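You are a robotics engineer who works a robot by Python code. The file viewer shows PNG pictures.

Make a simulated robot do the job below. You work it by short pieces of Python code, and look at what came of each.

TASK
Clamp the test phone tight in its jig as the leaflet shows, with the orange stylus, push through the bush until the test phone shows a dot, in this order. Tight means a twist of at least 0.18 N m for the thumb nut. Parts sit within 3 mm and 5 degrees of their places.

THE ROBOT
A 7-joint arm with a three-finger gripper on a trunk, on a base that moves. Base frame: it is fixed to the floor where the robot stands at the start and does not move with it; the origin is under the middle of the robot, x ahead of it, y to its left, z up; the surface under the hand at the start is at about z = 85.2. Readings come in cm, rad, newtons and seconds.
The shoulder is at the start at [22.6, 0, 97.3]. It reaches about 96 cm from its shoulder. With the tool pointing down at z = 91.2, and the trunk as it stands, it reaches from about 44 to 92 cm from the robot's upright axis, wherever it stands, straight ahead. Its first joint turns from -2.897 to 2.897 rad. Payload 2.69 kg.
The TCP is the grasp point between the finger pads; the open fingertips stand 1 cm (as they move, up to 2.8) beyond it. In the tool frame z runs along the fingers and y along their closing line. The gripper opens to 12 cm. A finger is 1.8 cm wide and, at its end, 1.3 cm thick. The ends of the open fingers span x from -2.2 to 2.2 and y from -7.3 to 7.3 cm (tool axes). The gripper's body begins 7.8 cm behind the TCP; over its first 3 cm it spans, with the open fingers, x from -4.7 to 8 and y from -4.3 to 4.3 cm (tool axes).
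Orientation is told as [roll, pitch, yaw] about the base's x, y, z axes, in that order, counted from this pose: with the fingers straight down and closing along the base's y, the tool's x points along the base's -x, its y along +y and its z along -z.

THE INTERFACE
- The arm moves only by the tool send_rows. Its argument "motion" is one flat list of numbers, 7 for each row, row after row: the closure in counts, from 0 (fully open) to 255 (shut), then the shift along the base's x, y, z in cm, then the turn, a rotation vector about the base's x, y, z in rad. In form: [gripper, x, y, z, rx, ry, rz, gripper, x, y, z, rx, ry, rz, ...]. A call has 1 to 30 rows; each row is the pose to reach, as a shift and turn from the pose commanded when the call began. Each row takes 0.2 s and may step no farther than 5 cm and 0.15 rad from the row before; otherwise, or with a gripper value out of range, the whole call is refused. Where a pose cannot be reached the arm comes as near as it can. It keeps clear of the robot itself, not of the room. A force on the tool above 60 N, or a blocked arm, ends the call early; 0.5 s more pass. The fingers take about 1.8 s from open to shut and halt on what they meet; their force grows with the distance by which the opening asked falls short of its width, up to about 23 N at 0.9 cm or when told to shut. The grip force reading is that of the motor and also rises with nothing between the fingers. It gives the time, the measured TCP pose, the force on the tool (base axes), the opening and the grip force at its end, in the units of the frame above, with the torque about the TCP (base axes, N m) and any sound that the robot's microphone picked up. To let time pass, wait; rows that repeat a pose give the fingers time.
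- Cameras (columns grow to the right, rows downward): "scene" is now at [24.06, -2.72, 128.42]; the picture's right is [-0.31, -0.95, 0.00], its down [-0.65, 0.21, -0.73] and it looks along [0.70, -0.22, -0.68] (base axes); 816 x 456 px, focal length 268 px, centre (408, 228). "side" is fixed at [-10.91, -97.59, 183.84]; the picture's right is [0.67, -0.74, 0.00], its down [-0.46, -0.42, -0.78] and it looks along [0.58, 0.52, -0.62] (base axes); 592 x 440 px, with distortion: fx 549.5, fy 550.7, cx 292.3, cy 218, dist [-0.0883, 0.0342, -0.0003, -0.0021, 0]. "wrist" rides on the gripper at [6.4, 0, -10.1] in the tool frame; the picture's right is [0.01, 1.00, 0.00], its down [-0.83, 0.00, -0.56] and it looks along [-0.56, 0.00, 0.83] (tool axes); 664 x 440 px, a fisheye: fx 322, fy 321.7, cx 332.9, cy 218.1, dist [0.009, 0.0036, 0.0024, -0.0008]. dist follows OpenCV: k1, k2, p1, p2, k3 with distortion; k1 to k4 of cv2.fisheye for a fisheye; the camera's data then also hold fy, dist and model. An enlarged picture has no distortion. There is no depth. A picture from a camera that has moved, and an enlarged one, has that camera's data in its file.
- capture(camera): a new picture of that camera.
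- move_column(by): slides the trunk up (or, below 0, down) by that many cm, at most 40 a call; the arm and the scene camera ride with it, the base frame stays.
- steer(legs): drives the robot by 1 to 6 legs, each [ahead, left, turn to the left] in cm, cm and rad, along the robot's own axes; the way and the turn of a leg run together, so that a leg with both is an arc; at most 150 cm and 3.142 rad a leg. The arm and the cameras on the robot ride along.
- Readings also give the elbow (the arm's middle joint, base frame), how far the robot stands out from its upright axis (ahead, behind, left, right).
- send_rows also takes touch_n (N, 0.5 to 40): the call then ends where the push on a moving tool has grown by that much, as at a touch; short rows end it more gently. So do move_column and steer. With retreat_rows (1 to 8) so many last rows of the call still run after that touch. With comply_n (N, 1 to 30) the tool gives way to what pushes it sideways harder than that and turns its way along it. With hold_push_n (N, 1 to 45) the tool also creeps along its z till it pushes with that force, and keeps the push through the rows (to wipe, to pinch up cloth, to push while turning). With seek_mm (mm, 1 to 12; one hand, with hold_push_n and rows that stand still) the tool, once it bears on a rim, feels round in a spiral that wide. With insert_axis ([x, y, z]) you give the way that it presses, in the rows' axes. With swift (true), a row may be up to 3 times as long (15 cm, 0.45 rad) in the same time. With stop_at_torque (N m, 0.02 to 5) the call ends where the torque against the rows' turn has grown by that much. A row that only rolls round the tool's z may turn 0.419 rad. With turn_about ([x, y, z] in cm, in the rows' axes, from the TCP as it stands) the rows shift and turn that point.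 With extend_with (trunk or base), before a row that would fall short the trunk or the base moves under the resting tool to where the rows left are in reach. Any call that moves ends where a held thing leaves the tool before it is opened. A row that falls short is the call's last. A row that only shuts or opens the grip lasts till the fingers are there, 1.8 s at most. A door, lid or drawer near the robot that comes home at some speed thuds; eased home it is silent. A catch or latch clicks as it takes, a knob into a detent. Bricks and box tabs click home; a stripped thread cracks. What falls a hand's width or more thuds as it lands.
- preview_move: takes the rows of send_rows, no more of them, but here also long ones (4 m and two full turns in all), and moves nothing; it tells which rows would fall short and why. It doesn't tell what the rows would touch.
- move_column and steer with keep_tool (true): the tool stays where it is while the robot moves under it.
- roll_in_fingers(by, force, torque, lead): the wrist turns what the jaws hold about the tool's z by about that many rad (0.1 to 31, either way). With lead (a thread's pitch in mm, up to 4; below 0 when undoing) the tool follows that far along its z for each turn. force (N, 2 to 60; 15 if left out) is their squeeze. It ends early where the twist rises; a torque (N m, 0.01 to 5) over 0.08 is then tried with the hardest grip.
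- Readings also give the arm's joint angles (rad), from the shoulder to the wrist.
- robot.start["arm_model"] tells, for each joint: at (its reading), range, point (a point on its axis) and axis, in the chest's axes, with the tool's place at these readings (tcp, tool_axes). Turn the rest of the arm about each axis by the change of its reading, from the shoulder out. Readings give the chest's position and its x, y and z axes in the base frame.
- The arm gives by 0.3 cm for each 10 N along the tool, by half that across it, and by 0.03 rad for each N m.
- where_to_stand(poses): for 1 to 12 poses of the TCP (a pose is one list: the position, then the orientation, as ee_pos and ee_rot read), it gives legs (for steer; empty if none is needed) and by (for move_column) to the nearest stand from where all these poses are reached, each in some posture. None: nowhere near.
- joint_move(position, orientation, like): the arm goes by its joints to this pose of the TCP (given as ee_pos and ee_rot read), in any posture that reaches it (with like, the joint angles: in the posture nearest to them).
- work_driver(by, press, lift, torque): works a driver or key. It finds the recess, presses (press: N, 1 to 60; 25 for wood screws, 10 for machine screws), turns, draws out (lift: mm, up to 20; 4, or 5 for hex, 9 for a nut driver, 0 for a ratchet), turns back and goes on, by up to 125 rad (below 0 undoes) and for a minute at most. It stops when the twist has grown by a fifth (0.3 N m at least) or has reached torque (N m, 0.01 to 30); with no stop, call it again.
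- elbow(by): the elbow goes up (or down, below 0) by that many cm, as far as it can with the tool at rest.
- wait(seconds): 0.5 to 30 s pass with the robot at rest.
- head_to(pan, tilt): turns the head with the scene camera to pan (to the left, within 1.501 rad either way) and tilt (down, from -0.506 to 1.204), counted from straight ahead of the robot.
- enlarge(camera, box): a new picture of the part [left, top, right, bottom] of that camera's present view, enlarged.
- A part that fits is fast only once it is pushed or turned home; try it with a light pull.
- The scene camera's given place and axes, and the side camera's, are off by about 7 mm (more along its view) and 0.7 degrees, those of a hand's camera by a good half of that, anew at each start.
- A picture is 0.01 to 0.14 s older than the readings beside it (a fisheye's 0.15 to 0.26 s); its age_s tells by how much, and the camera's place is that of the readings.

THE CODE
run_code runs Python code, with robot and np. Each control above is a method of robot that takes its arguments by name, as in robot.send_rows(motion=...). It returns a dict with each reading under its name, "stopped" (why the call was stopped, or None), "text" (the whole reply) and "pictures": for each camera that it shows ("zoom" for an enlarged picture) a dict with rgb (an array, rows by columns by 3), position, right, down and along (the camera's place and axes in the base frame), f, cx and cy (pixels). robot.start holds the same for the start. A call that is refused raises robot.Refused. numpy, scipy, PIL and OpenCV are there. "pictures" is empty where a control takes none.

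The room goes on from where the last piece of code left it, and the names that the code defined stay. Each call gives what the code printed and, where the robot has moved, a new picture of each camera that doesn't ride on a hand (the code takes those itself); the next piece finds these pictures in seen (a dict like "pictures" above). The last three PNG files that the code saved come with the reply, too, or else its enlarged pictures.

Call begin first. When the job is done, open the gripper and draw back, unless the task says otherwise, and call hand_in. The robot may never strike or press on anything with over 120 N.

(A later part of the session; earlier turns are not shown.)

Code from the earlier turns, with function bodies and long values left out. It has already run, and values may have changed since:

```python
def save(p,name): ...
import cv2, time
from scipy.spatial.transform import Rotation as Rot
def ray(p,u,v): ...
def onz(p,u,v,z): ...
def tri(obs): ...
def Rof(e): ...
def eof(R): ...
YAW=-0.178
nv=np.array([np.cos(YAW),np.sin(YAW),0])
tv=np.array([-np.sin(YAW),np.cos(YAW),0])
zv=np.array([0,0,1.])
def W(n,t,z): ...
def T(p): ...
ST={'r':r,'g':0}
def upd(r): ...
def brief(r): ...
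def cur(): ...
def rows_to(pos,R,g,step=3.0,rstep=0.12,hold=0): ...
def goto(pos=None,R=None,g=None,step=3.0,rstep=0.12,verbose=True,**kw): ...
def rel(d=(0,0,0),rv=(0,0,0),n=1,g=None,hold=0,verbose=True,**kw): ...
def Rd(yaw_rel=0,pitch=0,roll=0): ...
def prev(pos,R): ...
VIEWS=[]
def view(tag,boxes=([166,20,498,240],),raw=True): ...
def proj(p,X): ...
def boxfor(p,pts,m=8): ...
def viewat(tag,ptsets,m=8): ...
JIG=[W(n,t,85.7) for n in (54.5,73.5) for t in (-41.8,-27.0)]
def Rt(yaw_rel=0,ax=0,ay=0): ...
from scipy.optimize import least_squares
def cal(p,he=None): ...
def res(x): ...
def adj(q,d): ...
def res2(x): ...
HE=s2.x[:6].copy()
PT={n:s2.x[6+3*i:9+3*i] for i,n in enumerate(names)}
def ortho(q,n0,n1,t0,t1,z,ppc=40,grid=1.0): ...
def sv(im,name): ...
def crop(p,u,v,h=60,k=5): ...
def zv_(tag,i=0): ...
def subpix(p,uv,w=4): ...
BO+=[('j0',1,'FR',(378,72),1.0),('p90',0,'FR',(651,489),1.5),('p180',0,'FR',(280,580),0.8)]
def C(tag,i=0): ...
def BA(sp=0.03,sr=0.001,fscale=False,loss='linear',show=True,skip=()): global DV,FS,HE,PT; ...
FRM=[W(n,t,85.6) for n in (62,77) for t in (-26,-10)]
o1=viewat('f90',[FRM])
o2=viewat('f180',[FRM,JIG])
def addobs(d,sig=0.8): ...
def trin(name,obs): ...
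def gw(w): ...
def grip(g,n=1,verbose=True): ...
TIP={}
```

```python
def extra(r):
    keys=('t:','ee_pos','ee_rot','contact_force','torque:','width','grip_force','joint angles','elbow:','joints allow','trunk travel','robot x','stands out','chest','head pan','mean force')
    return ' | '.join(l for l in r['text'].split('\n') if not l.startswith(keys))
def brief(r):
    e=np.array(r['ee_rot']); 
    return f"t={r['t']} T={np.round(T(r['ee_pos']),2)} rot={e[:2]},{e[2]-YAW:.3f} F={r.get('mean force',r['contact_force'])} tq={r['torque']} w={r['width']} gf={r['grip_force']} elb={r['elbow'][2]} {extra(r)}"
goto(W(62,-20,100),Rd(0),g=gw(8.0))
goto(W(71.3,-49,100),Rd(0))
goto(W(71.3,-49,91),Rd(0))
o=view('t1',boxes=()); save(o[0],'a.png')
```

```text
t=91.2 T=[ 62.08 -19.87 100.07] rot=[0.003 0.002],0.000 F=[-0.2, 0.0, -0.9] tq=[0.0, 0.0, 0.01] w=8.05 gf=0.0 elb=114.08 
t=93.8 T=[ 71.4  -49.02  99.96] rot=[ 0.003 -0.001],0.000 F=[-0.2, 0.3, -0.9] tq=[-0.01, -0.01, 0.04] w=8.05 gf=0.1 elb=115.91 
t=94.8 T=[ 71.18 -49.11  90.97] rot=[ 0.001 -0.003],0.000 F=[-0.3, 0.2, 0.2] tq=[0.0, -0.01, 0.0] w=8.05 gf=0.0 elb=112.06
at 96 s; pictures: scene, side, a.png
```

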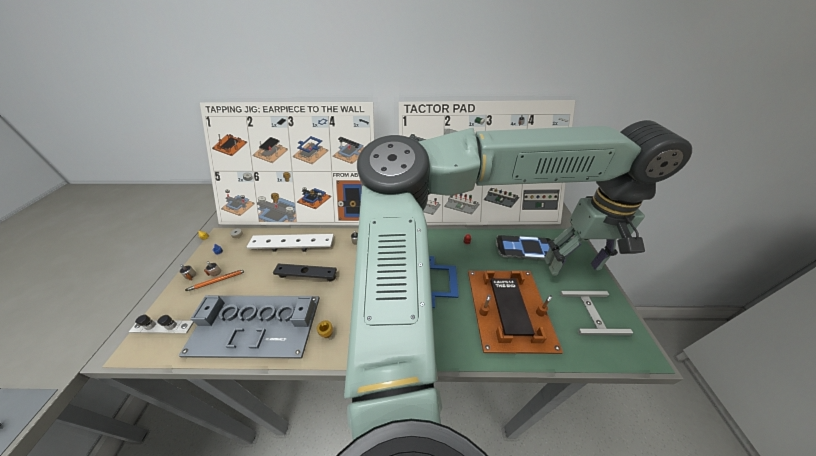

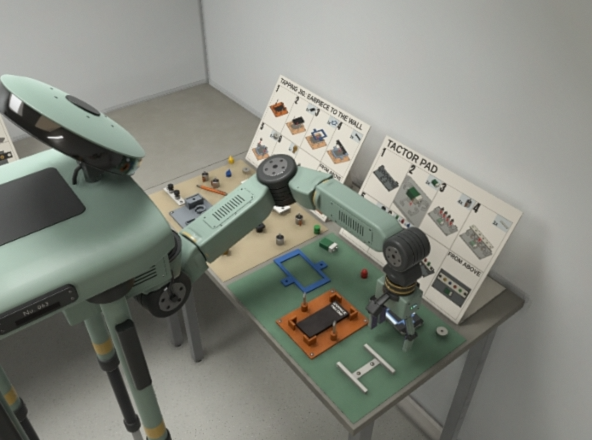

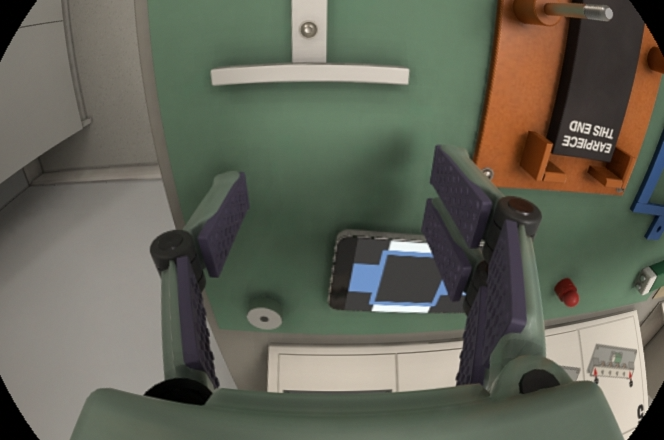

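```python
TIP={}
for w in (8.0,6.7,2.0):
    grip(gw(w),verbose=False)
    goto(W(71.3,-49,88.9),Rd(0),verbose=False)
    r=rel((0,0,-1.8),n=24,touch_n=3,verbose=False); print(w,brief(r))
    r=upd(robot.wait(seconds=0.6)); print('   ',brief(r))
    TIP[w]=(r['ee_pos'][2],r['mean force'][2],r['width'])
    if w==2.0:
        o=view('touch2',boxes=([200,100,470,370],)); save(o[1],'a.png')
    rel((0,0,1.5),n=2,verbose=False)
print(TIP)
```

```text
8.0 t=101.3 T=[ 71.31 -49.01  87.57] rot=[ 0.    -0.003],0.001 F=[-1.0, -0.5, 0.8] tq=[-0.01, -0.01, 0.01] w=8.05 gf=0.2 elb=110.37 stopped in row 22: the force on the tool changed by as much as was asked; the commanded pose now lies on the row's line, as far along as the tool got
    t=101.9 T=[ 71.31 -49.02  87.57] rot=[ 0.    -0.003],0.001 F=[0.01, -0.13, 0.55] tq=[-0.01, 0.02, -0.02] w=8.05 gf=0.0 elb=110.37 
6.7 t=108.1 T=[ 71.31 -49.07  87.87] rot=[0.004 0.006],-0.001 F=[-0.8, -0.8, 0.8] tq=[0.02, 0.0, -0.01] w=6.7 gf=0.0 elb=110.64 stopped in row 18: the force on the tool changed by as much as was asked; the commanded pose now lies on the row's line, as far along as the tool got
    t=108.7 T=[ 71.31 -49.07  87.87] rot=[0.002 0.006],-0.001 F=[-0.15, 0.19, 0.13] tq=[0.01, 0.0, -0.04] w=6.7 gf=0.2 elb=110.64 
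2.0 t=114.9 T=[ 71.38 -49.02  87.99] rot=[-0.006 -0.003],0.002 F=[0.3, -0.3, 1.0] tq=[0.03, 0.01, 0.05] w=1.97 gf=0.1 elb=110.54 stopped in row 16: the force on the tool changed by as much as was asked; the commanded pose now lies on the row's line, as far along as the tool got
    t=115.5 T=[ 71.38 -49.02  88.  ] rot=[-0.007 -0.003],0.002 F=[-0.23, 0.38, 0.54] tq=[0.02, 0.04, 0.01] w=1.97 gf=0.0 elb=110.54 
{8.0: (87.57, 0.55, 8.05), 6.7: (87.87, 0.13, 6.7), 2.0: (88.0, 0.54, 1.97)}
at 117 s; pictures: scene, side, a.png
```

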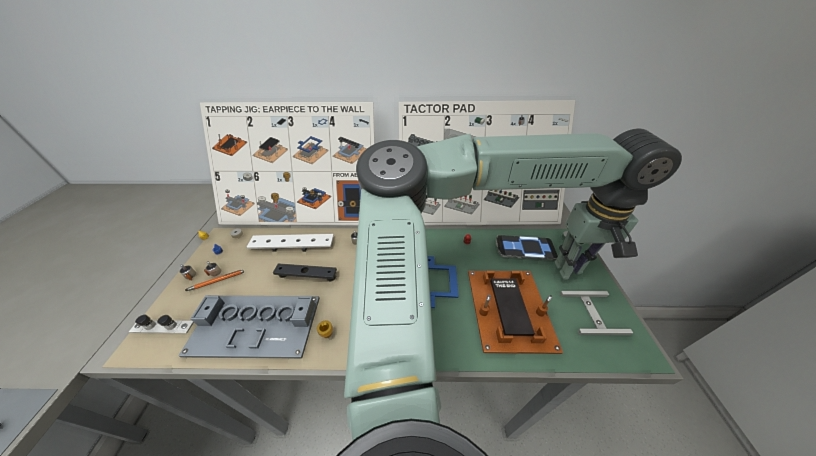

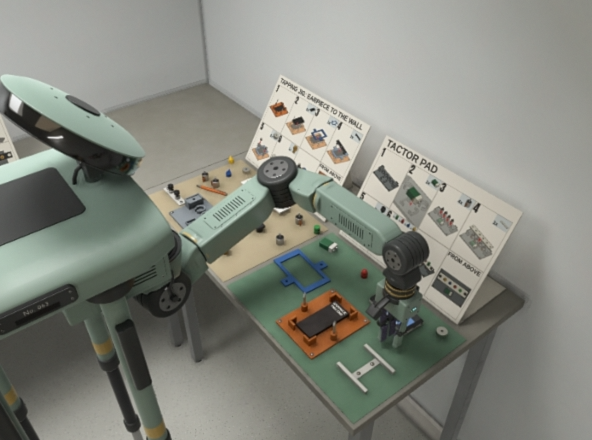

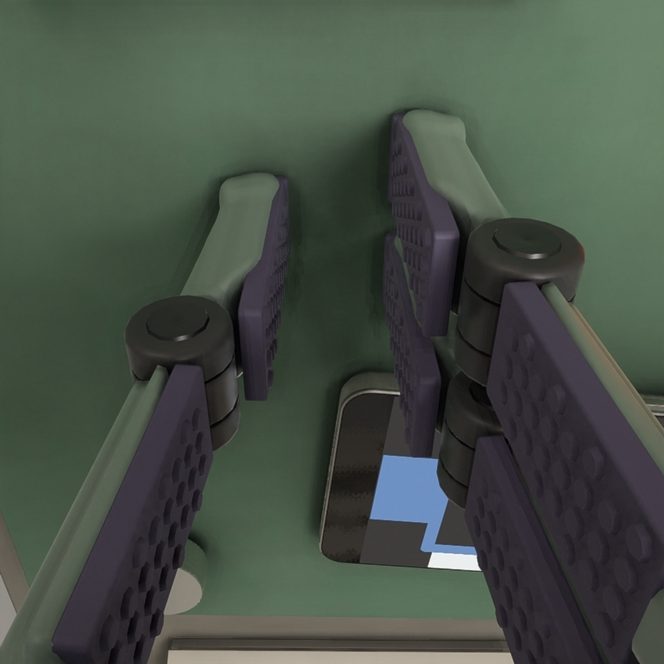

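```python
ZM=85.24
def ext(w): return 2.8-(5.75-np.sqrt(5.75**2-(w/2-1.8)**2))
def settle(pos,R,tol=0.03,rtol=0.002,it=6,verbose=True,gain=0.9,**kw):
    for k in range(it):
        p0,Rc=cur(); d=np.array(pos)-p0; rv=Rot.from_matrix(R@Rc.T).as_rotvec()
        if np.abs(d).max()<tol and np.abs(rv).max()<rtol: break
        r=rel(d*gain,rv*gain,n=int(max(1,np.ceil(np.linalg.norm(d)/1.0),np.ceil(np.linalg.norm(rv)/0.1))),hold=2,verbose=False,**kw)
        if r['stopped']: print('STOP',brief(r)); break
    p0,Rc=cur(); d=np.array(pos)-p0; rv=Rot.from_matrix(R@Rc.T).as_rotvec()
    if verbose: print('settle',k,'err',T(d),rv,brief(ST['r']))
    return ST['r']
def tool_frame(p):
    # calibrated camera expressed in the tool frame
    q=cal(p); pos,e=p['ee']; R=Rof(e); q=dict(q)
    q['position']=R.T@(q['position']-pos)
    for k in ('right','down','along'): q[k]=R.T@q[k]
    return q
def onplane(q,u,v,ax,val):
    o,d=ray(q,u,v); return o+d*(val-o[ax])/d[ax]
q=tool_frame(zv_('touch2')); print(q['position'],onplane(q,288,179,0,0.9),onplane(q,391,115,0,2.2),onplane(q,386,235,0,-0.4))
goto(W(72,-47,95),Rd(0),g=gw(8.2))
psi=np.pi/2-0.1012
PC=W(79.42,-42.78,0); a=np.cos(psi)*nv+np.sin(psi)*tv
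G=PC+2.1*a
goto(G+zv*93,Rd(psi))
goto(G+zv*90,Rd(psi)); settle(G+zv*90,Rd(psi))
o=view('pg',boxes=([130,0,540,330],)); save(o[1],'a.png')
q=cal(o[1]); print([np.round(proj(q,PT[k])[0],1) for k in ('Q1','Q2','Q3','Q4')])
sv(ortho(q,75,84.5,-51,-35,86.35,60),'b.png')
```

```text
[  6.737  -0.525 -10.366] [ 0.9   -1.221  2.374] [2.2   0.792 2.447] [-0.4    0.819  2.387]
t=118.0 T=[ 72.12 -47.23  95.03] rot=[0.003 0.006],-0.002 F=[-0.1, 0.1, -0.1] tq=[0.0, 0.03, 0.03] w=6.68 gf=0.0 elb=113.62 
t=121.0 T=[ 79.66 -40.85  92.9 ] rot=[0.004 0.   ],1.466 F=[0.8, 0.4, -0.1] tq=[-0.01, 0.04, 0.01] w=8.25 gf=0.0 elb=113.87 
t=121.7 T=[ 79.33 -40.52  90.04] rot=[-0.007  0.001],1.467 F=[0.3, 0.3, 0.6] tq=[-0.02, 0.0, 0.01] w=8.25 gf=0.0 elb=112.55 
settle 5 err [ 0.113 -0.069 -0.05 ] [ 0.     0.004 -0.004] t=125.8 T=[ 79.52 -40.62  90.05] rot=[-0.004 -0.001],1.474 F=[0.1, -0.03, -0.15] tq=[0.03, 0.01, -0.03] w=8.25 gf=0.1 elb=112.94 
[array([268.1, 229.9]), array([395.6, 230.9]), array([277. , 351.1]), array([384.1, 351.7])]
at 127 s; pictures: scene, side, a.png, b.png
```

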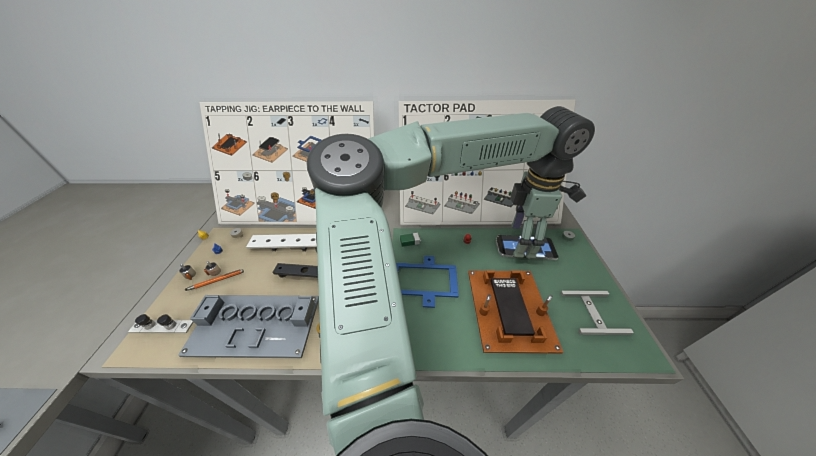

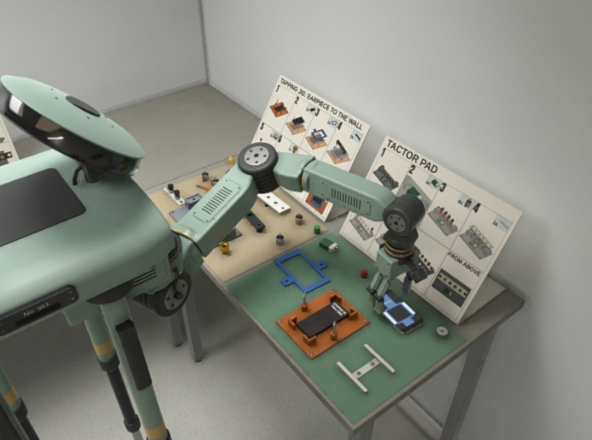

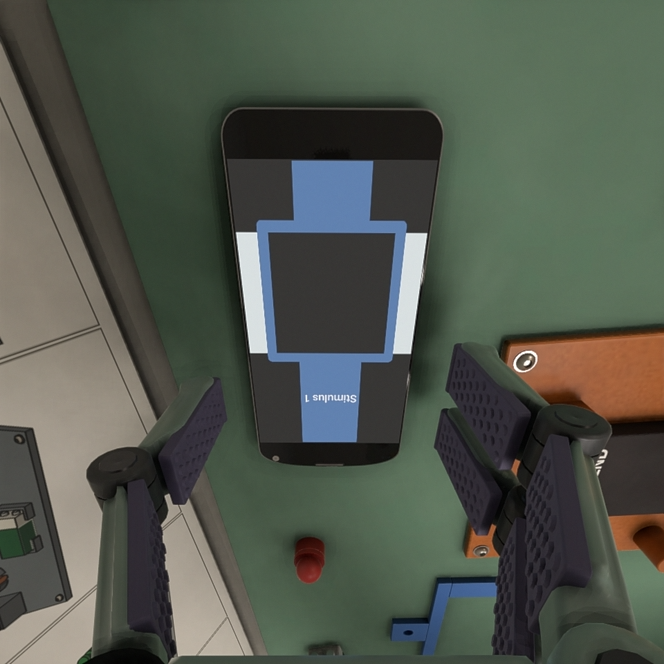

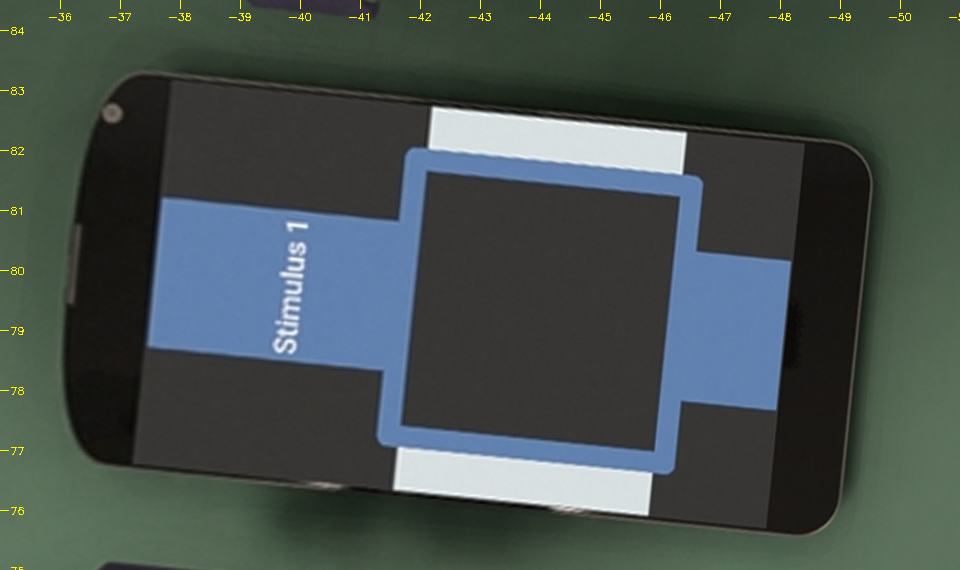

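```python
rowsT=[]
for p in VIEWS:
    if 'box' in p: continue
    pos,e=p['ee']; R=Rof(e); Cm=np.stack([p['right'],p['down'],p['along']],1)
    Ct=R.T@Cm
    if not rowsT: Cref=Ct
    v=np.r_[R.T@(p['position']-pos),1000*Rot.from_matrix(Ct@Cref.T).as_rotvec()]
    rowsT.append(v); print(p['tag'],v)
rowsT=np.array(rowsT); print(rowsT.mean(0),rowsT.std(0)); print(Cref)
```

```text
j0 [  6.492  -0.057 -10.26   -0.     -0.      0.   ]
j90 [  6.48   -0.034 -10.177  -2.11   -2.623   0.129]
j45 [  6.523  -0.121 -10.083  -0.27    0.895   0.384]
j135 [  6.459   0.055 -10.143   0.563   0.366   0.196]
j180 [  6.224   0.045 -10.048  -2.993  -0.456   1.622]
j-63 [  6.498  -0.288 -10.208  -1.201   0.815   0.356]
jp- [  6.557  -0.107 -10.101  -0.918   1.812   0.473]
jr+ [  6.367  -0.125 -10.139  -0.794  -0.496   0.135]
jr- [  6.475   0.007 -10.077  -0.046  -0.237   0.613]
jlow [  6.598  -0.013 -10.093   0.711  -1.316   0.224]
p90 [  6.676   0.105 -10.147   0.967  -1.764  -0.782]
p90b [  6.453   0.079 -10.177   1.108  -2.672   1.028]
p180 [  6.173   0.19  -10.161   0.458  -1.961  -0.388]
jR [  6.598   0.024 -10.227  -0.188  -0.154   0.53 ]
f0 [  6.513  -0.012 -10.157   2.835   0.236  -0.351]
f90 [  6.531  -0.022 -10.164  -0.288  -1.188  -0.964]
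f180 [  6.474   0.168 -10.33    1.381  -0.275  -1.812]
touch [  6.677  -0.124 -10.1    -3.998  -1.091  -0.088]
t1 [  6.498  -0.02  -10.13   -2.015   1.486   2.649]
touch2 [  6.503  -0.228 -10.228  -0.584   1.395   1.712]
pg [  6.558  -0.033 -10.177  -0.998  -1.101   1.788]
[  6.492  -0.024 -10.158  -0.399  -0.397   0.355] [0.119 0.114 0.065 1.507 1.252 0.99 ]
[[ 0.005 -0.832 -0.555]
 [ 1.     0.004  0.002]
 [ 0.001 -0.555  0.832]]
at 127 s; pictures: none, as the robot has not moved
```

```python
CAMT=np.array([6.45,0.0,-10.14]); CAMR=Rot.from_rotvec(rowsT.mean(0)[3:]/1000).as_matrix()@Cref
U,_,Vt=np.linalg.svd(CAMR); CAMR=U@Vt
def tcp_of(q,calibrated=True):
    # TCP pose implied by a (calibrated) camera pose
    Cm=np.stack([q['right'],q['down'],q['along']],1); pos=np.array(q['position'])
    if calibrated:
        Cm=Cm@Rot.from_rotvec(-HE[3:]).as_matrix(); pos=pos-Cm@HE[:3]
    R=Cm@CAMR.T; U,_,Vt=np.linalg.svd(R); R=U@Vt
    return pos-R@CAMT,R
def pnp(q,pts,uvs,sp=0.1,sr=0.002,spx=0.4):
    pts=np.array(pts); uvs=np.array(uvs,float)
    f=lambda d: np.r_[((proj(adj(q,d),pts)-uvs)/spx).ravel(),d[:3]/sp,d[3:]/sr]
    s=least_squares(f,np.zeros(6),x_scale=[0.1]*3+[0.002]*3)
    return adj(q,s.x),s.x,s.fun[:-6]*spx
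def zoom(box):
    return dict(robot.enlarge(camera='wrist',box=[int(b) for b in box])['pictures']['zoom'])
QS=[PT[k] for k in ('Q1','Q2','Q3','Q4')]
def meas():
    r=upd(robot.wait(seconds=0.6)); p=zoom([240,60,430,250]); q=cal(p)
    uv=[subpix(p,tuple(u),6) for u in proj(q,np.array(QS))]
    q2,d,e=pnp(q,QS,uv)
    a,Ra=tcp_of(q); b,Rb=tcp_of(q2)
    print('ee',np.round(T(r['ee_pos']),2),np.array(r['ee_rot']),'cam',np.round(T(a),2),eof(Ra),'vis',np.round(T(b),2),eof(Rb),'px',np.abs(e).max().round(1))
meas()
for d in [(0.05,0,0)]*3+[(-0.05,0,0)]*3+[(0,0.05,0)]*2+[(0,-0.05,0)]*2:
    rel(W(*d),hold=1,verbose=False); print(d,end=' '); meas()
```

```text
ee [ 79.5  -40.64  90.06] [-0.004 -0.001  1.296] cam [ 79.52 -40.74  90.09] [-0.003 -0.002  1.295] vis [ 79.5  -40.76  90.03] [-0.003  0.001  1.299] px 2.5
(0.05, 0, 0) ee [ 79.5  -40.64  90.06] [-0.004 -0.001  1.296] cam [ 79.52 -40.74  90.09] [-0.003 -0.002  1.295] vis [ 79.5  -40.76  90.03] [-0.003  0.001  1.299] px 2.5
(0.05, 0, 0) ee [ 79.62 -40.72  90.  ] [-0.004 -0.001  1.296] cam [ 79.68 -40.88  90.17] [-0.004 -0.003  1.293] vis [ 79.68 -40.86  90.24] [-0.001  0.001  1.289] px 2.8
(0.05, 0, 0) ee [ 79.87 -40.59  90.04] [-0.004 -0.001  1.296] cam [ 79.72 -40.8   90.03] [-0.005 -0.002  1.294] vis [ 79.7  -40.81  90.08] [-0.004 -0.002  1.294] px 0.3
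(-0.05, 0, 0) ee [ 79.65 -40.75  89.98] [-0.004 -0.001  1.296] cam [ 79.66 -40.83  90.12] [-0.003 -0.001  1.296] vis [ 79.64 -40.82  90.03] [-0.003 -0.002  1.294] px 0.4
(-0.05, 0, 0) ee [ 79.8  -40.82  89.91] [-0.004 -0.001  1.296] cam [ 79.59 -40.7   89.98] [-0.003 -0.002  1.295] vis [ 79.59 -40.7   89.98] [-0.003 -0.002  1.295] px 0.0
(-0.05, 0, 0) ee [ 79.8  -40.82  89.91] [-0.004 -0.001  1.296] cam [ 79.59 -40.7   89.98] [-0.003 -0.002  1.295] vis [ 79.59 -40.7   89.98] [-0.003 -0.002  1.295] px 0.0
(0, 0.05, 0) ee [ 79.8  -40.82  89.91] [-0.004 -0.001  1.296] cam [ 79.59 -40.7   89.98] [-0.003 -0.002  1.295] vis [ 79.59 -40.72  89.98] [-0.004 -0.006  1.291] px 1.3
(0, 0.05, 0) ee [ 79.65 -40.65  89.95] [-0.004 -0.001  1.296] cam [ 79.69 -40.65  89.98] [-0.004 -0.001  1.295] vis [ 79.69 -40.65  89.98] [-0.004 -0.001  1.295] px 0.0
(0, -0.05, 0) ee [ 79.65 -40.65  89.95] [-0.004 -0.001  1.296] cam [ 79.69 -40.65  89.98] [-0.004 -0.001  1.295] vis [ 79.7  -40.65  89.93] [-0.003 -0.004  1.296] px 1.6
(0, -0.05, 0) ee [ 79.68 -40.84  90.  ] [-0.004 -0.001  1.296] cam [ 79.58 -40.81  90.08] [-0.004 -0.001  1.295] vis [ 79.57 -40.83  90.01] [-0.003 -0.002  1.294] px 0.4
at 139 s; pictures: scene, side, 195_zoom.png, 198_zoom.png, 201_zoom.png
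```

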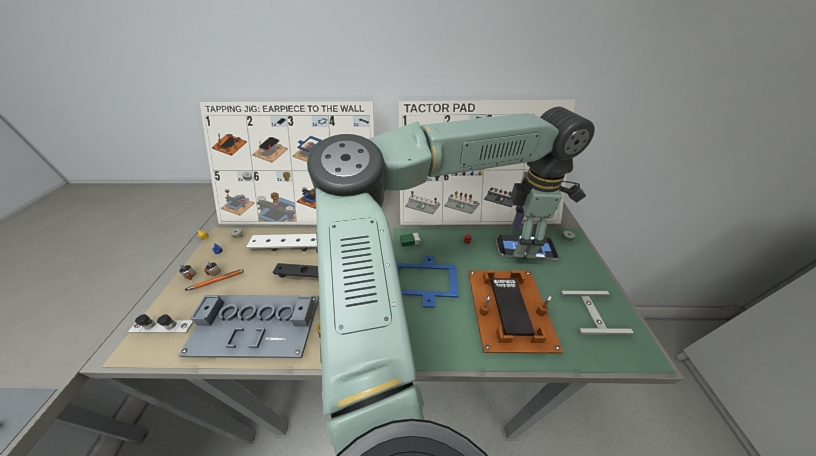

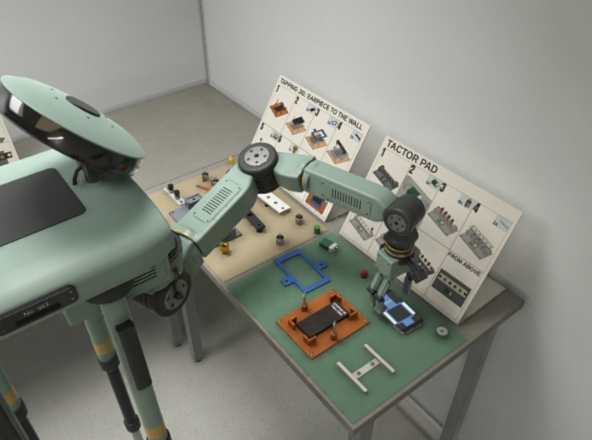

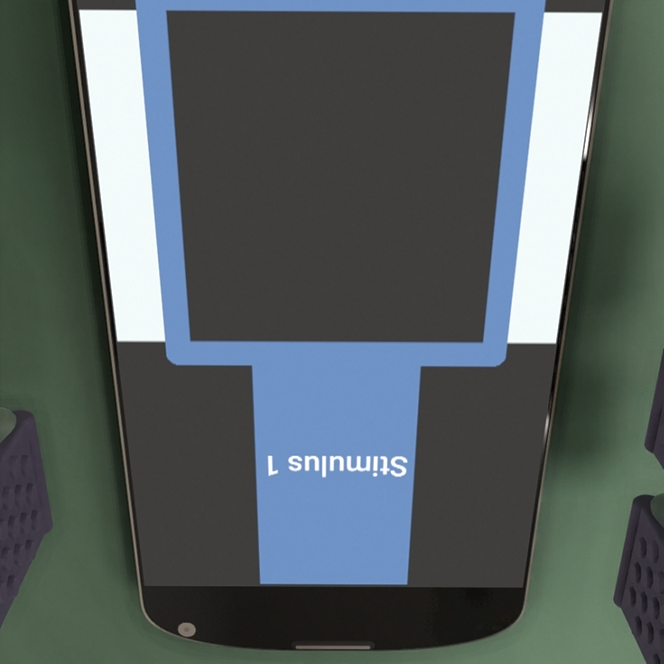

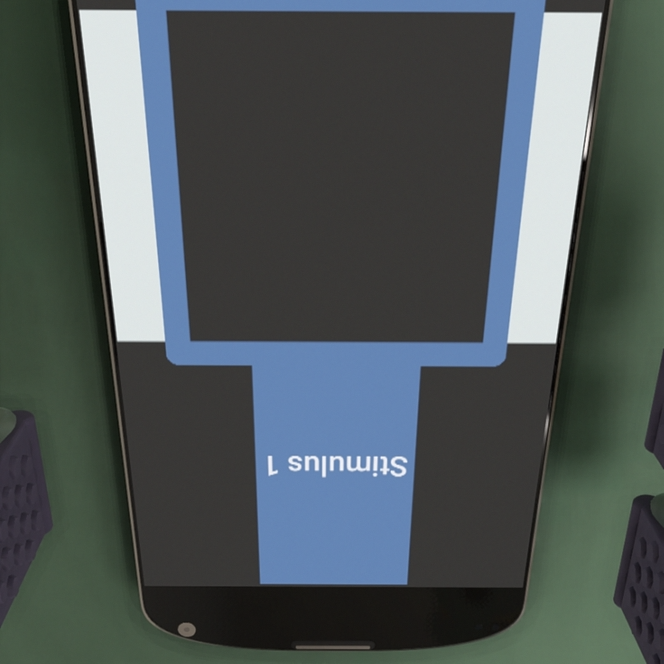

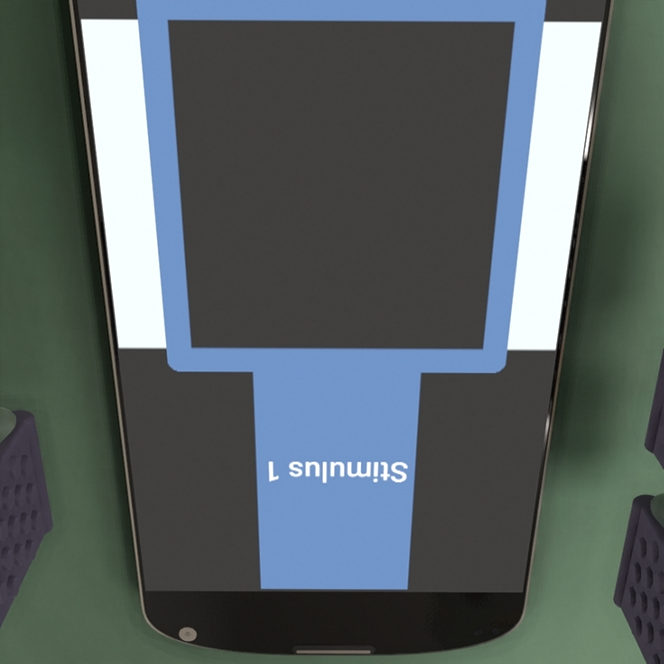

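```python
from scipy.ndimage import map_coordinates, gaussian_filter, gaussian_filter1d
def seg(a,b,n=12,m=0.12):
    a=np.array(a,float);b=np.array(b,float); s=np.linspace(m,1-m,n)[:,None]
    P=a+(b-a)*s; d=(b-a)/np.linalg.norm(b-a)
    return np.hstack([P,P+0.01*d])
def circ(c,r,n=24,a0=0,a1=2*np.pi,e1=None,e2=None):
    e1=nv if e1 is None else e1; e2=tv if e2 is None else e2
    th=np.linspace(a0,a1,n,endpoint=False)[:,None]
    f=lambda th: np.array(c)+r*(np.cos(th)*e1+np.sin(th)*e2)
    return np.hstack([f(th),f(th+0.01)])
def edge_find(img,uv,nrm,k):
    s=np.arange(-k-2,k+2.01,0.5)
    pts=uv[:,None,:]+s[None,:,None]*nrm[:,None,:]
    tg=np.stack([-nrm[:,1],nrm[:,0]],1)
    prof=0
    for o in (-1.5,0,1.5):
        pp=pts+o*tg[:,None,:]
        prof=prof+np.stack([map_coordinates(img[...,c],[pp[...,1],pp[...,0]],order=1,mode='nearest') for c in range(3)],-1)/3
    g=np.linalg.norm(gaussian_filter1d(prof,1.5,axis=1,order=1),axis=2)*2
    g[:,:4]=0; g[:,-4:]=0
    i=np.clip(g.argmax(1),1,len(s)-2); j=np.arange(len(uv))
    a,b,c=g[j,i-1],g[j,i],g[j,i+1]
    off=s[i]+0.5*np.clip(0.5*(a-c)/(a-2*b+c-1e-9),-1,1)
    H,Wd=img.shape[:2]
    ok=(b>2.0)&(uv[:,0]>k+3)&(uv[:,0]<Wd-k-3)&(uv[:,1]>k+3)&(uv[:,1]<H-k-3)
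    return uv+off[:,None]*nrm,ok,b
def efit(model,x0,sig,ks=(14,8,4,3),show=None,col=(255,0,0)):
    # model(x) -> list of (picture, Nx6 samples)
    x0=np.array(x0,float); sig=np.array(sig,float); x=x0.copy()
    imgs=[q['rgb'].astype(float) for q,_ in model(x)]
    for k in ks:
        tg=[]
        for (q,E),img in zip(model(x),imgs):
            uv=proj(q,E[:,:3]); d=proj(q,E[:,3:])-uv; d/=np.linalg.norm(d,axis=1)[:,None]+1e-12
            nrm=np.stack([-d[:,1],d[:,0]],1); t,ok,b=edge_find(img,uv,nrm,k); tg.append((t,nrm,ok))
        def f(y):
            x=x0+y*sig
            return np.concatenate([(((proj(q,E[:,:3])-t)*nrm).sum(1)*ok)/0.7 for (q,E),(t,nrm,ok) in zip(model(x),tg)]+[y])
        s=least_squares(f,(x-x0)/sig,loss='cauchy',f_scale=max(1.0,k/3),diff_step=None); x=x0+s.x*sig
    e=s.fun[:-len(x)]*0.7; ok=np.concatenate([t[2] for t in tg])
    info=f'n={ok.sum()}/{len(ok)} med={np.median(np.abs(e[ok])):.2f} inl={(np.abs(e[ok])<1.2).mean():.2f}'
    if show:
        ims=[]
        for (q,E) in model(x):
            im=q['rgb'].copy()
            for u in proj(q,E[:,:3]):
                if np.abs(u).max()<5000: cv2.circle(im,(int(u[0]*16),int(u[1]*16)),16,col,-1,cv2.LINE_AA,4)
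            ims.append(im)
        sv(np.hstack(ims),show)
    return x,info
SQ=np.vstack([seg(PT[a],PT[b]) for a,b in (('Q1','Q2'),('Q2','Q4'),('Q4','Q3'),('Q3','Q1'))])
def meas():
    r=upd(robot.wait(seconds=0.6)); p=zoom([240,40,430,230]); q=cal(p)
    d,info=efit(lambda x:[(adj(q,x),SQ)],np.zeros(6),[0.1]*3+[0.001]*3,ks=(12,5,3),show='a.png')
    a,Ra=tcp_of(q); b,Rb=tcp_of(adj(q,d))
    print('ee',np.round(T(r['ee_pos']),2),'cam',np.round(T(a),2),'vis',np.round(T(b),3),eof(Rb),info)
meas()
for d in [(0.05,0,0)]*3+[(-0.05,0,0)]*3+[(0,0.05,0)]*2+[(0,-0.05,0)]*2+[(0,0,0.5),(0,0,-0.5)]:
    rel(W(*d),hold=1,verbose=False); print(d,end=' '); meas()
```

```text
ee [ 79.68 -40.84  90.  ] cam [ 79.58 -40.81  90.08] vis [ 79.567 -40.825  90.009] [-0.004 -0.001  1.294] n=48/48 med=0.15 inl=1.00
(0.05, 0, 0) ee [ 79.68 -40.84  90.  ] cam [ 79.58 -40.81  90.08] vis [ 79.568 -40.825  90.011] [-0.004 -0.001  1.295] n=48/48 med=0.15 inl=1.00
(0.05, 0, 0) ee [ 79.75 -40.63  90.01] cam [ 79.63 -40.79  90.04] vis [ 79.667 -40.83   90.007] [-0.003 -0.002  1.294] n=48/48 med=0.13 inl=1.00
(0.05, 0, 0) ee [ 79.75 -40.63  90.01] cam [ 79.63 -40.79  90.04] vis [ 79.669 -40.83   90.01 ] [-0.003 -0.002  1.294] n=48/48 med=0.12 inl=1.00
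(-0.05, 0, 0) ee [ 79.75 -40.63  90.01] cam [ 79.63 -40.79  90.04] vis [ 79.669 -40.83   90.01 ] [-0.003 -0.002  1.294] n=48/48 med=0.13 inl=1.00
(-0.05, 0, 0) ee [ 79.71 -40.72  90.04] cam [ 79.62 -40.8   90.23] vis [ 79.558 -40.837  90.105] [-0.004 -0.002  1.294] n=48/48 med=0.13 inl=1.00
(-0.05, 0, 0) ee [ 79.71 -40.72  90.04] cam [ 79.62 -40.8   90.22] vis [ 79.555 -40.836  90.102] [-0.004 -0.002  1.294] n=48/48 med=0.13 inl=1.00
(0, 0.05, 0) ee [ 79.67 -40.72  90.1 ] cam [ 79.61 -40.75  90.18] vis [ 79.549 -40.795  90.061] [-0.004 -0.002  1.294] n=48/48 med=0.14 inl=1.00
(0, 0.05, 0) ee [ 79.67 -40.72  90.09] cam [ 79.61 -40.75  90.18] vis [ 79.548 -40.795  90.058] [-0.004 -0.002  1.294] n=48/48 med=0.16 inl=1.00
(0, -0.05, 0) ee [ 79.67 -40.72  90.09] cam [ 79.61 -40.75  90.18] vis [ 79.548 -40.793  90.057] [-0.004 -0.002  1.294] n=48/48 med=0.15 inl=1.00
(0, -0.05, 0) ee [ 79.67 -40.72  90.09] cam [ 79.61 -40.75  90.18] vis [ 79.548 -40.794  90.058] [-0.004 -0.002  1.294] n=48/48 med=0.14 inl=1.00
(0, 0, 0.5) ee [ 79.66 -40.88  90.5 ] cam [ 79.52 -40.92  90.53] vis [ 79.558 -40.898  90.492] [-0.004 -0.003  1.294] n=48/48 med=0.12 inl=1.00
(0, 0, -0.5) ee [ 79.53 -40.83  90.12] cam [ 79.59 -40.73  90.08] vis [ 79.552 -40.901  90.083] [-0.005 -0.002  1.294] n=48/48 med=0.11 inl=1.00
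at 153 s; pictures: scene, side, a.png
```

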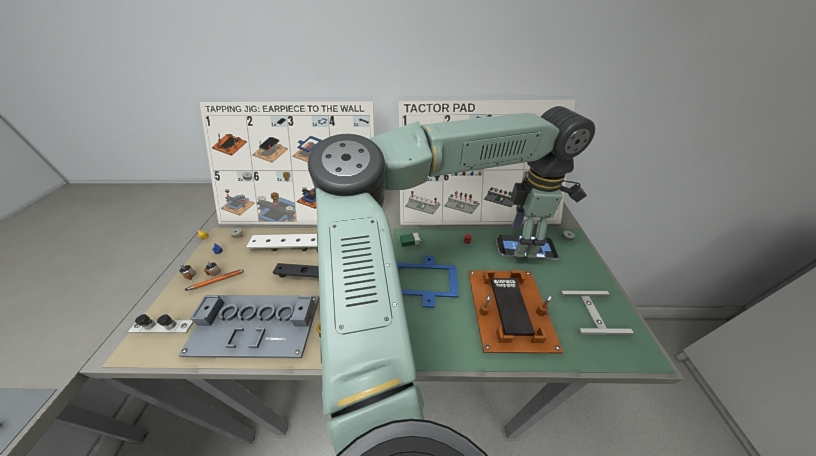

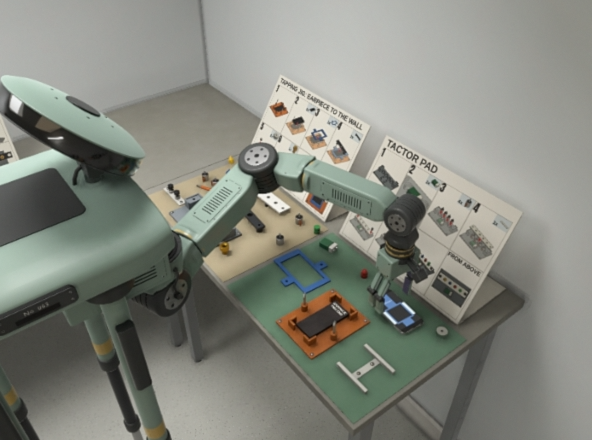

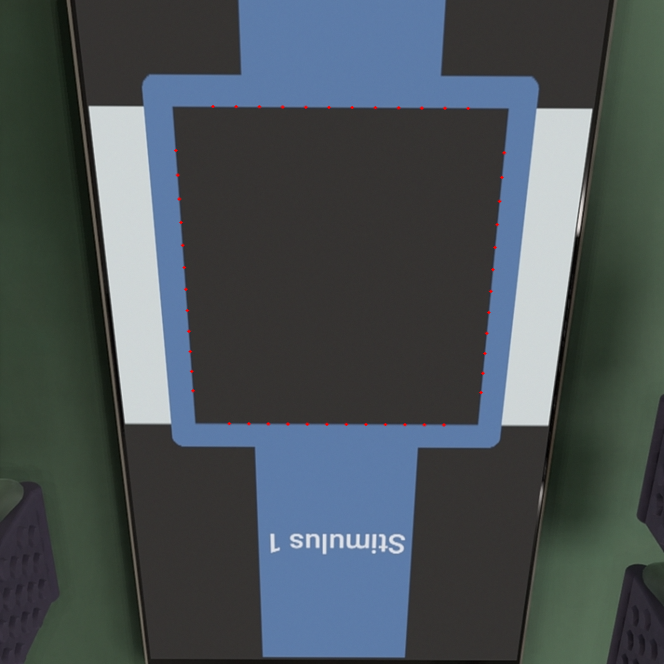

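```python
r=rel(W(0.07,0.18,-2.12),rv=(0.004,0.002,-0.002),n=14,touch_n=4)
o=view('pg2',boxes=([130,0,540,330],)); save(o[1],'a.png'); print(T(tcp_of(cal(o[1]))[0]))
if not r['stopped']:
    grip(gw(7.2)); grip(gw(6.6)); r=grip(gw(6.0),n=3)
    o=view('pg3',boxes=([130,0,540,330],)); save(o[1],'b.png'); print(brief(ST['r']))
```

```text
t=156.1 T=[ 79.62 -40.49  87.87] rot=[-0.004 -0.001],1.474 F=[-0.9, -0.5, 0.4] tq=[0.02, -0.02, -0.02] w=8.25 gf=0.1 elb=111.57 
[ 79.585 -40.56   87.983]
t=157.5 T=[ 79.61 -40.49  87.88] rot=[-0.004 -0.001],1.474 F=[-0.1, 0.06, 0.12] tq=[-0.03, 0.0, -0.01] w=7.21 gf=0.0 elb=111.57 
t=158.1 T=[ 79.61 -40.49  87.88] rot=[-0.004 -0.001],1.474 F=[0.26, 0.0, 0.1] tq=[0.02, 0.02, 0.02] w=6.76 gf=2.7 elb=111.57 heard: click, click, click
t=159.1 T=[ 79.61 -40.49  87.89] rot=[-0.004 -0.001],1.474 F=[0.01, 0.1, 0.9] tq=[0.01, -0.02, -0.02] w=6.69 gf=13.5 elb=111.57 heard: click, click
t=159.9 T=[ 79.61 -40.49  87.89] rot=[-0.004 -0.001],1.474 F=[0.24, 0.4, 2.43] tq=[0.02, 0.03, 0.03] w=6.69 gf=13.8 elb=111.57
at 160 s; pictures: scene, side, a.png, b.png
```

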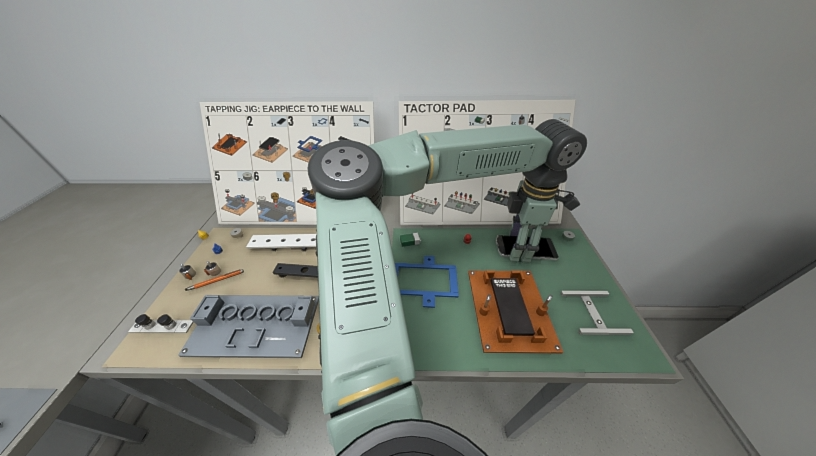

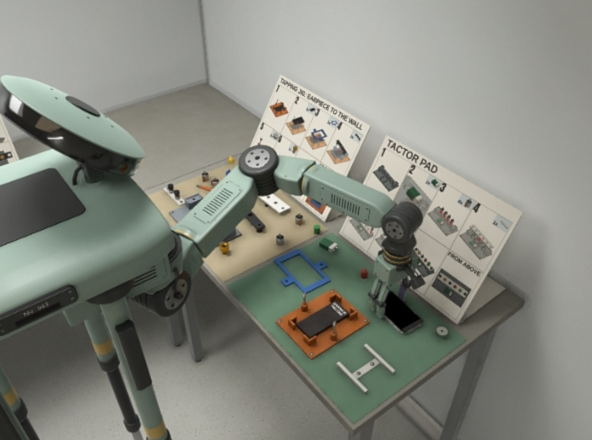

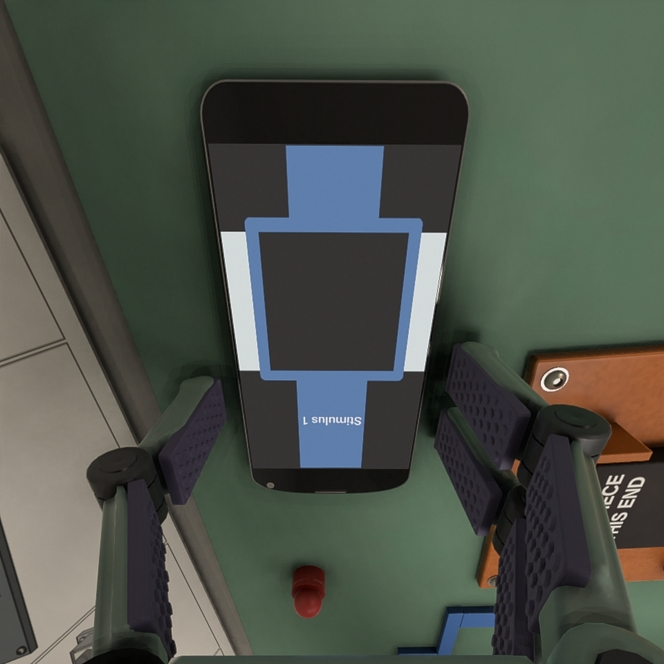

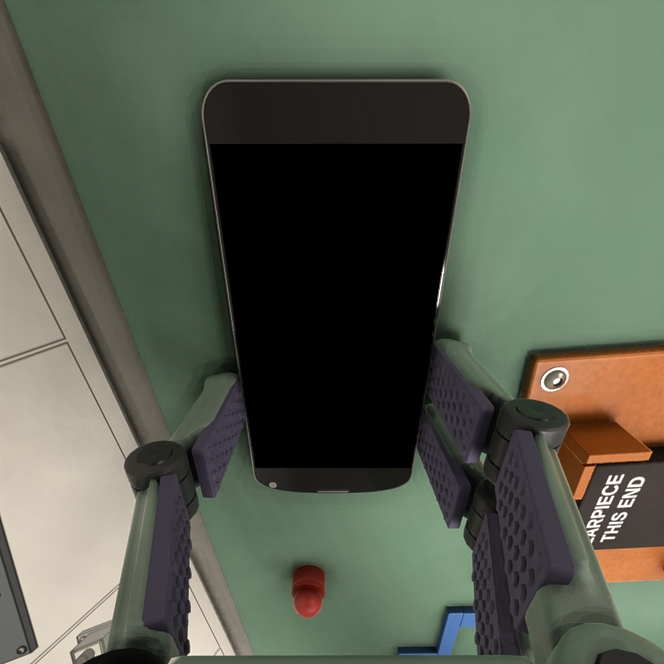

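```python
r=grip(gw(8.2)); 
r=rel((0,0,2.0),n=2)
o=view('pg4',boxes=([130,0,540,330],)); save(o[1],'a.png'); print(brief(ST['r']))
```

```text
t=160.7 T=[ 79.54 -40.51  87.75] rot=[-0.004 -0.001],1.474 F=[-0.14, 0.18, 1.05] tq=[0.0, 0.03, -0.01] w=8.14 gf=0.1 elb=111.57 
t=161.5 T=[ 79.71 -40.57  89.87] rot=[-0.004  0.   ],1.474 F=[0.5, 0.1, -0.5] tq=[0.02, 0.04, 0.0] w=8.14 gf=0.0 elb=112.65 
t=162.3 T=[ 79.71 -40.56  89.83] rot=[-0.004 -0.001],1.474 F=[0.01, 0.05, 0.05] tq=[-0.01, 0.0, 0.04] w=8.14 gf=0.2 elb=112.65
at 162 s; pictures: scene, side, a.png
```

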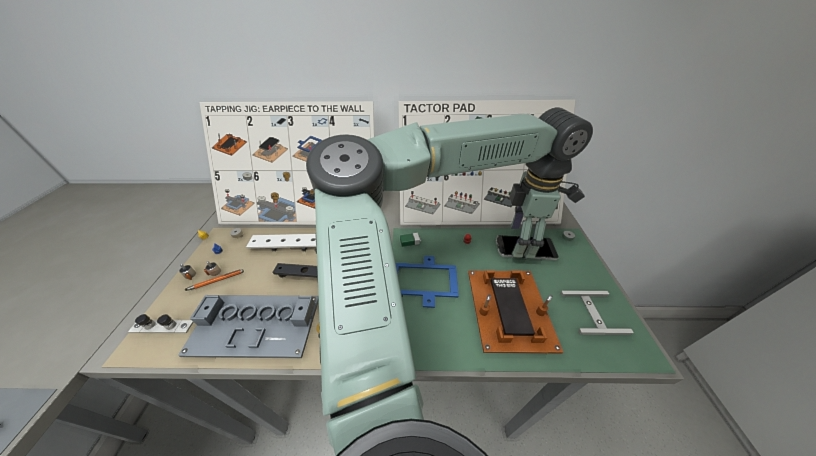

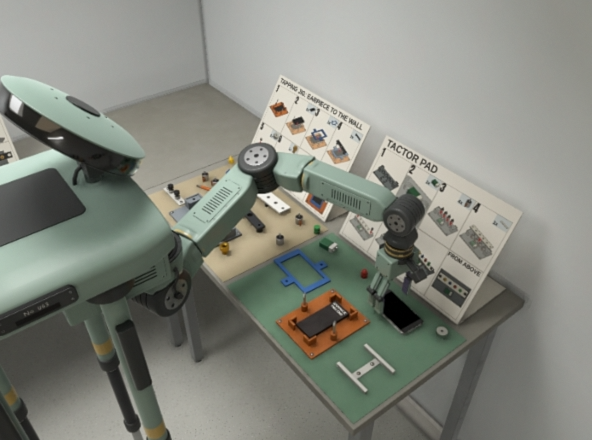

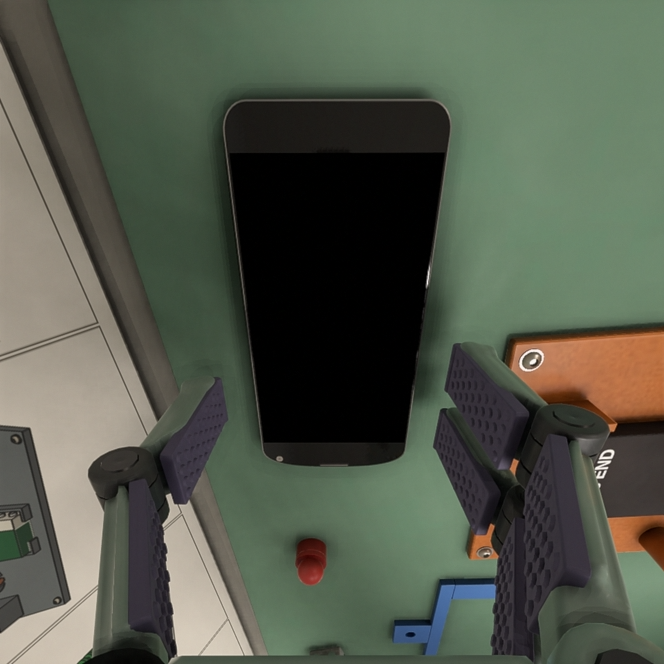

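```python
KEYS=[W(n,t,85.8) for n in (75.5,83.5) for t in (-45,-36)]
goto(W(78,-41,96),Rd(psi),g=gw(9))
goto(W(73,-41,95),Rd(0)); o1=viewat('k0',[KEYS],m=4)
goto(W(76,-41,97),Rd(np.pi/2))
goto(W(84,-41,94),Rd(np.pi)); o2=viewat('k180',[KEYS],m=4)
save(o1[1],'a.png'); save(o2[1],'b.png'); print(ST['r']['text'])
print(prev(W(79.4,-43.3,92),Rd(psi+np.pi))['text'])
```

```text
t=163.4 T=[ 78.06 -40.93  96.14] rot=[ 0.003 -0.01 ],1.465 F=[0.0, 0.4, 0.3] tq=[0.0, 0.03, 0.01] w=8.98 gf=0.0 elb=115.55 
t=166.4 T=[ 72.9  -41.06  94.91] rot=[-0.001  0.005],-0.004 F=[-0.5, 0.2, 0.3] tq=[0.02, -0.02, -0.01] w=8.98 gf=0.0 elb=110.69 
t=170.4 T=[ 75.95 -40.98  97.06] rot=[0.001 0.002],1.576 F=[-0.5, 0.9, 0.8] tq=[-0.01, 0.0, -0.01] w=8.98 gf=0.0 elb=115.33 
t=173.6 T=[ 83.99 -40.98  93.91] rot=[-0.001 -0.004],3.140 F=[-0.7, -0.2, -0.6] tq=[-0.04, 0.01, -0.02] w=8.98 gf=0.1 elb=113.66 
t: 174.4
ee_pos: [75.38, -55.2, 93.92]
ee_rot: [0.0, -0.003, 2.959]
contact_force: [-0.2, 0.1, -0.3]
mean force: [-0.25, -0.07, -0.39]
torque: [0.0, -0.02, -0.04]
width: 8.98
grip_force: 0.1
joint angles: [-0.271, 1.937, 1.56, 1.417, 1.208, 1.635, -1.155]
elbow: [64.03, -20.93, 114.09]
trunk travel left (down, up): [-58.9, 2.4]
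robot x, y, heading: [8.23, -16.7, -0.178]
stands out: [81.9, 30.6, 30.6, 32.6]
chest position: [20.45, -18.89, 101.06]
chest axes: [[0.9841, -0.1774, 0.0], [0.1774, 0.9841, 0.0], [0.0, 0.0, 1.0]]
head pan, tilt: [0.002, 0.75]
every row is in reach
at 174 s; pictures: scene, side, a.png, b.png
```

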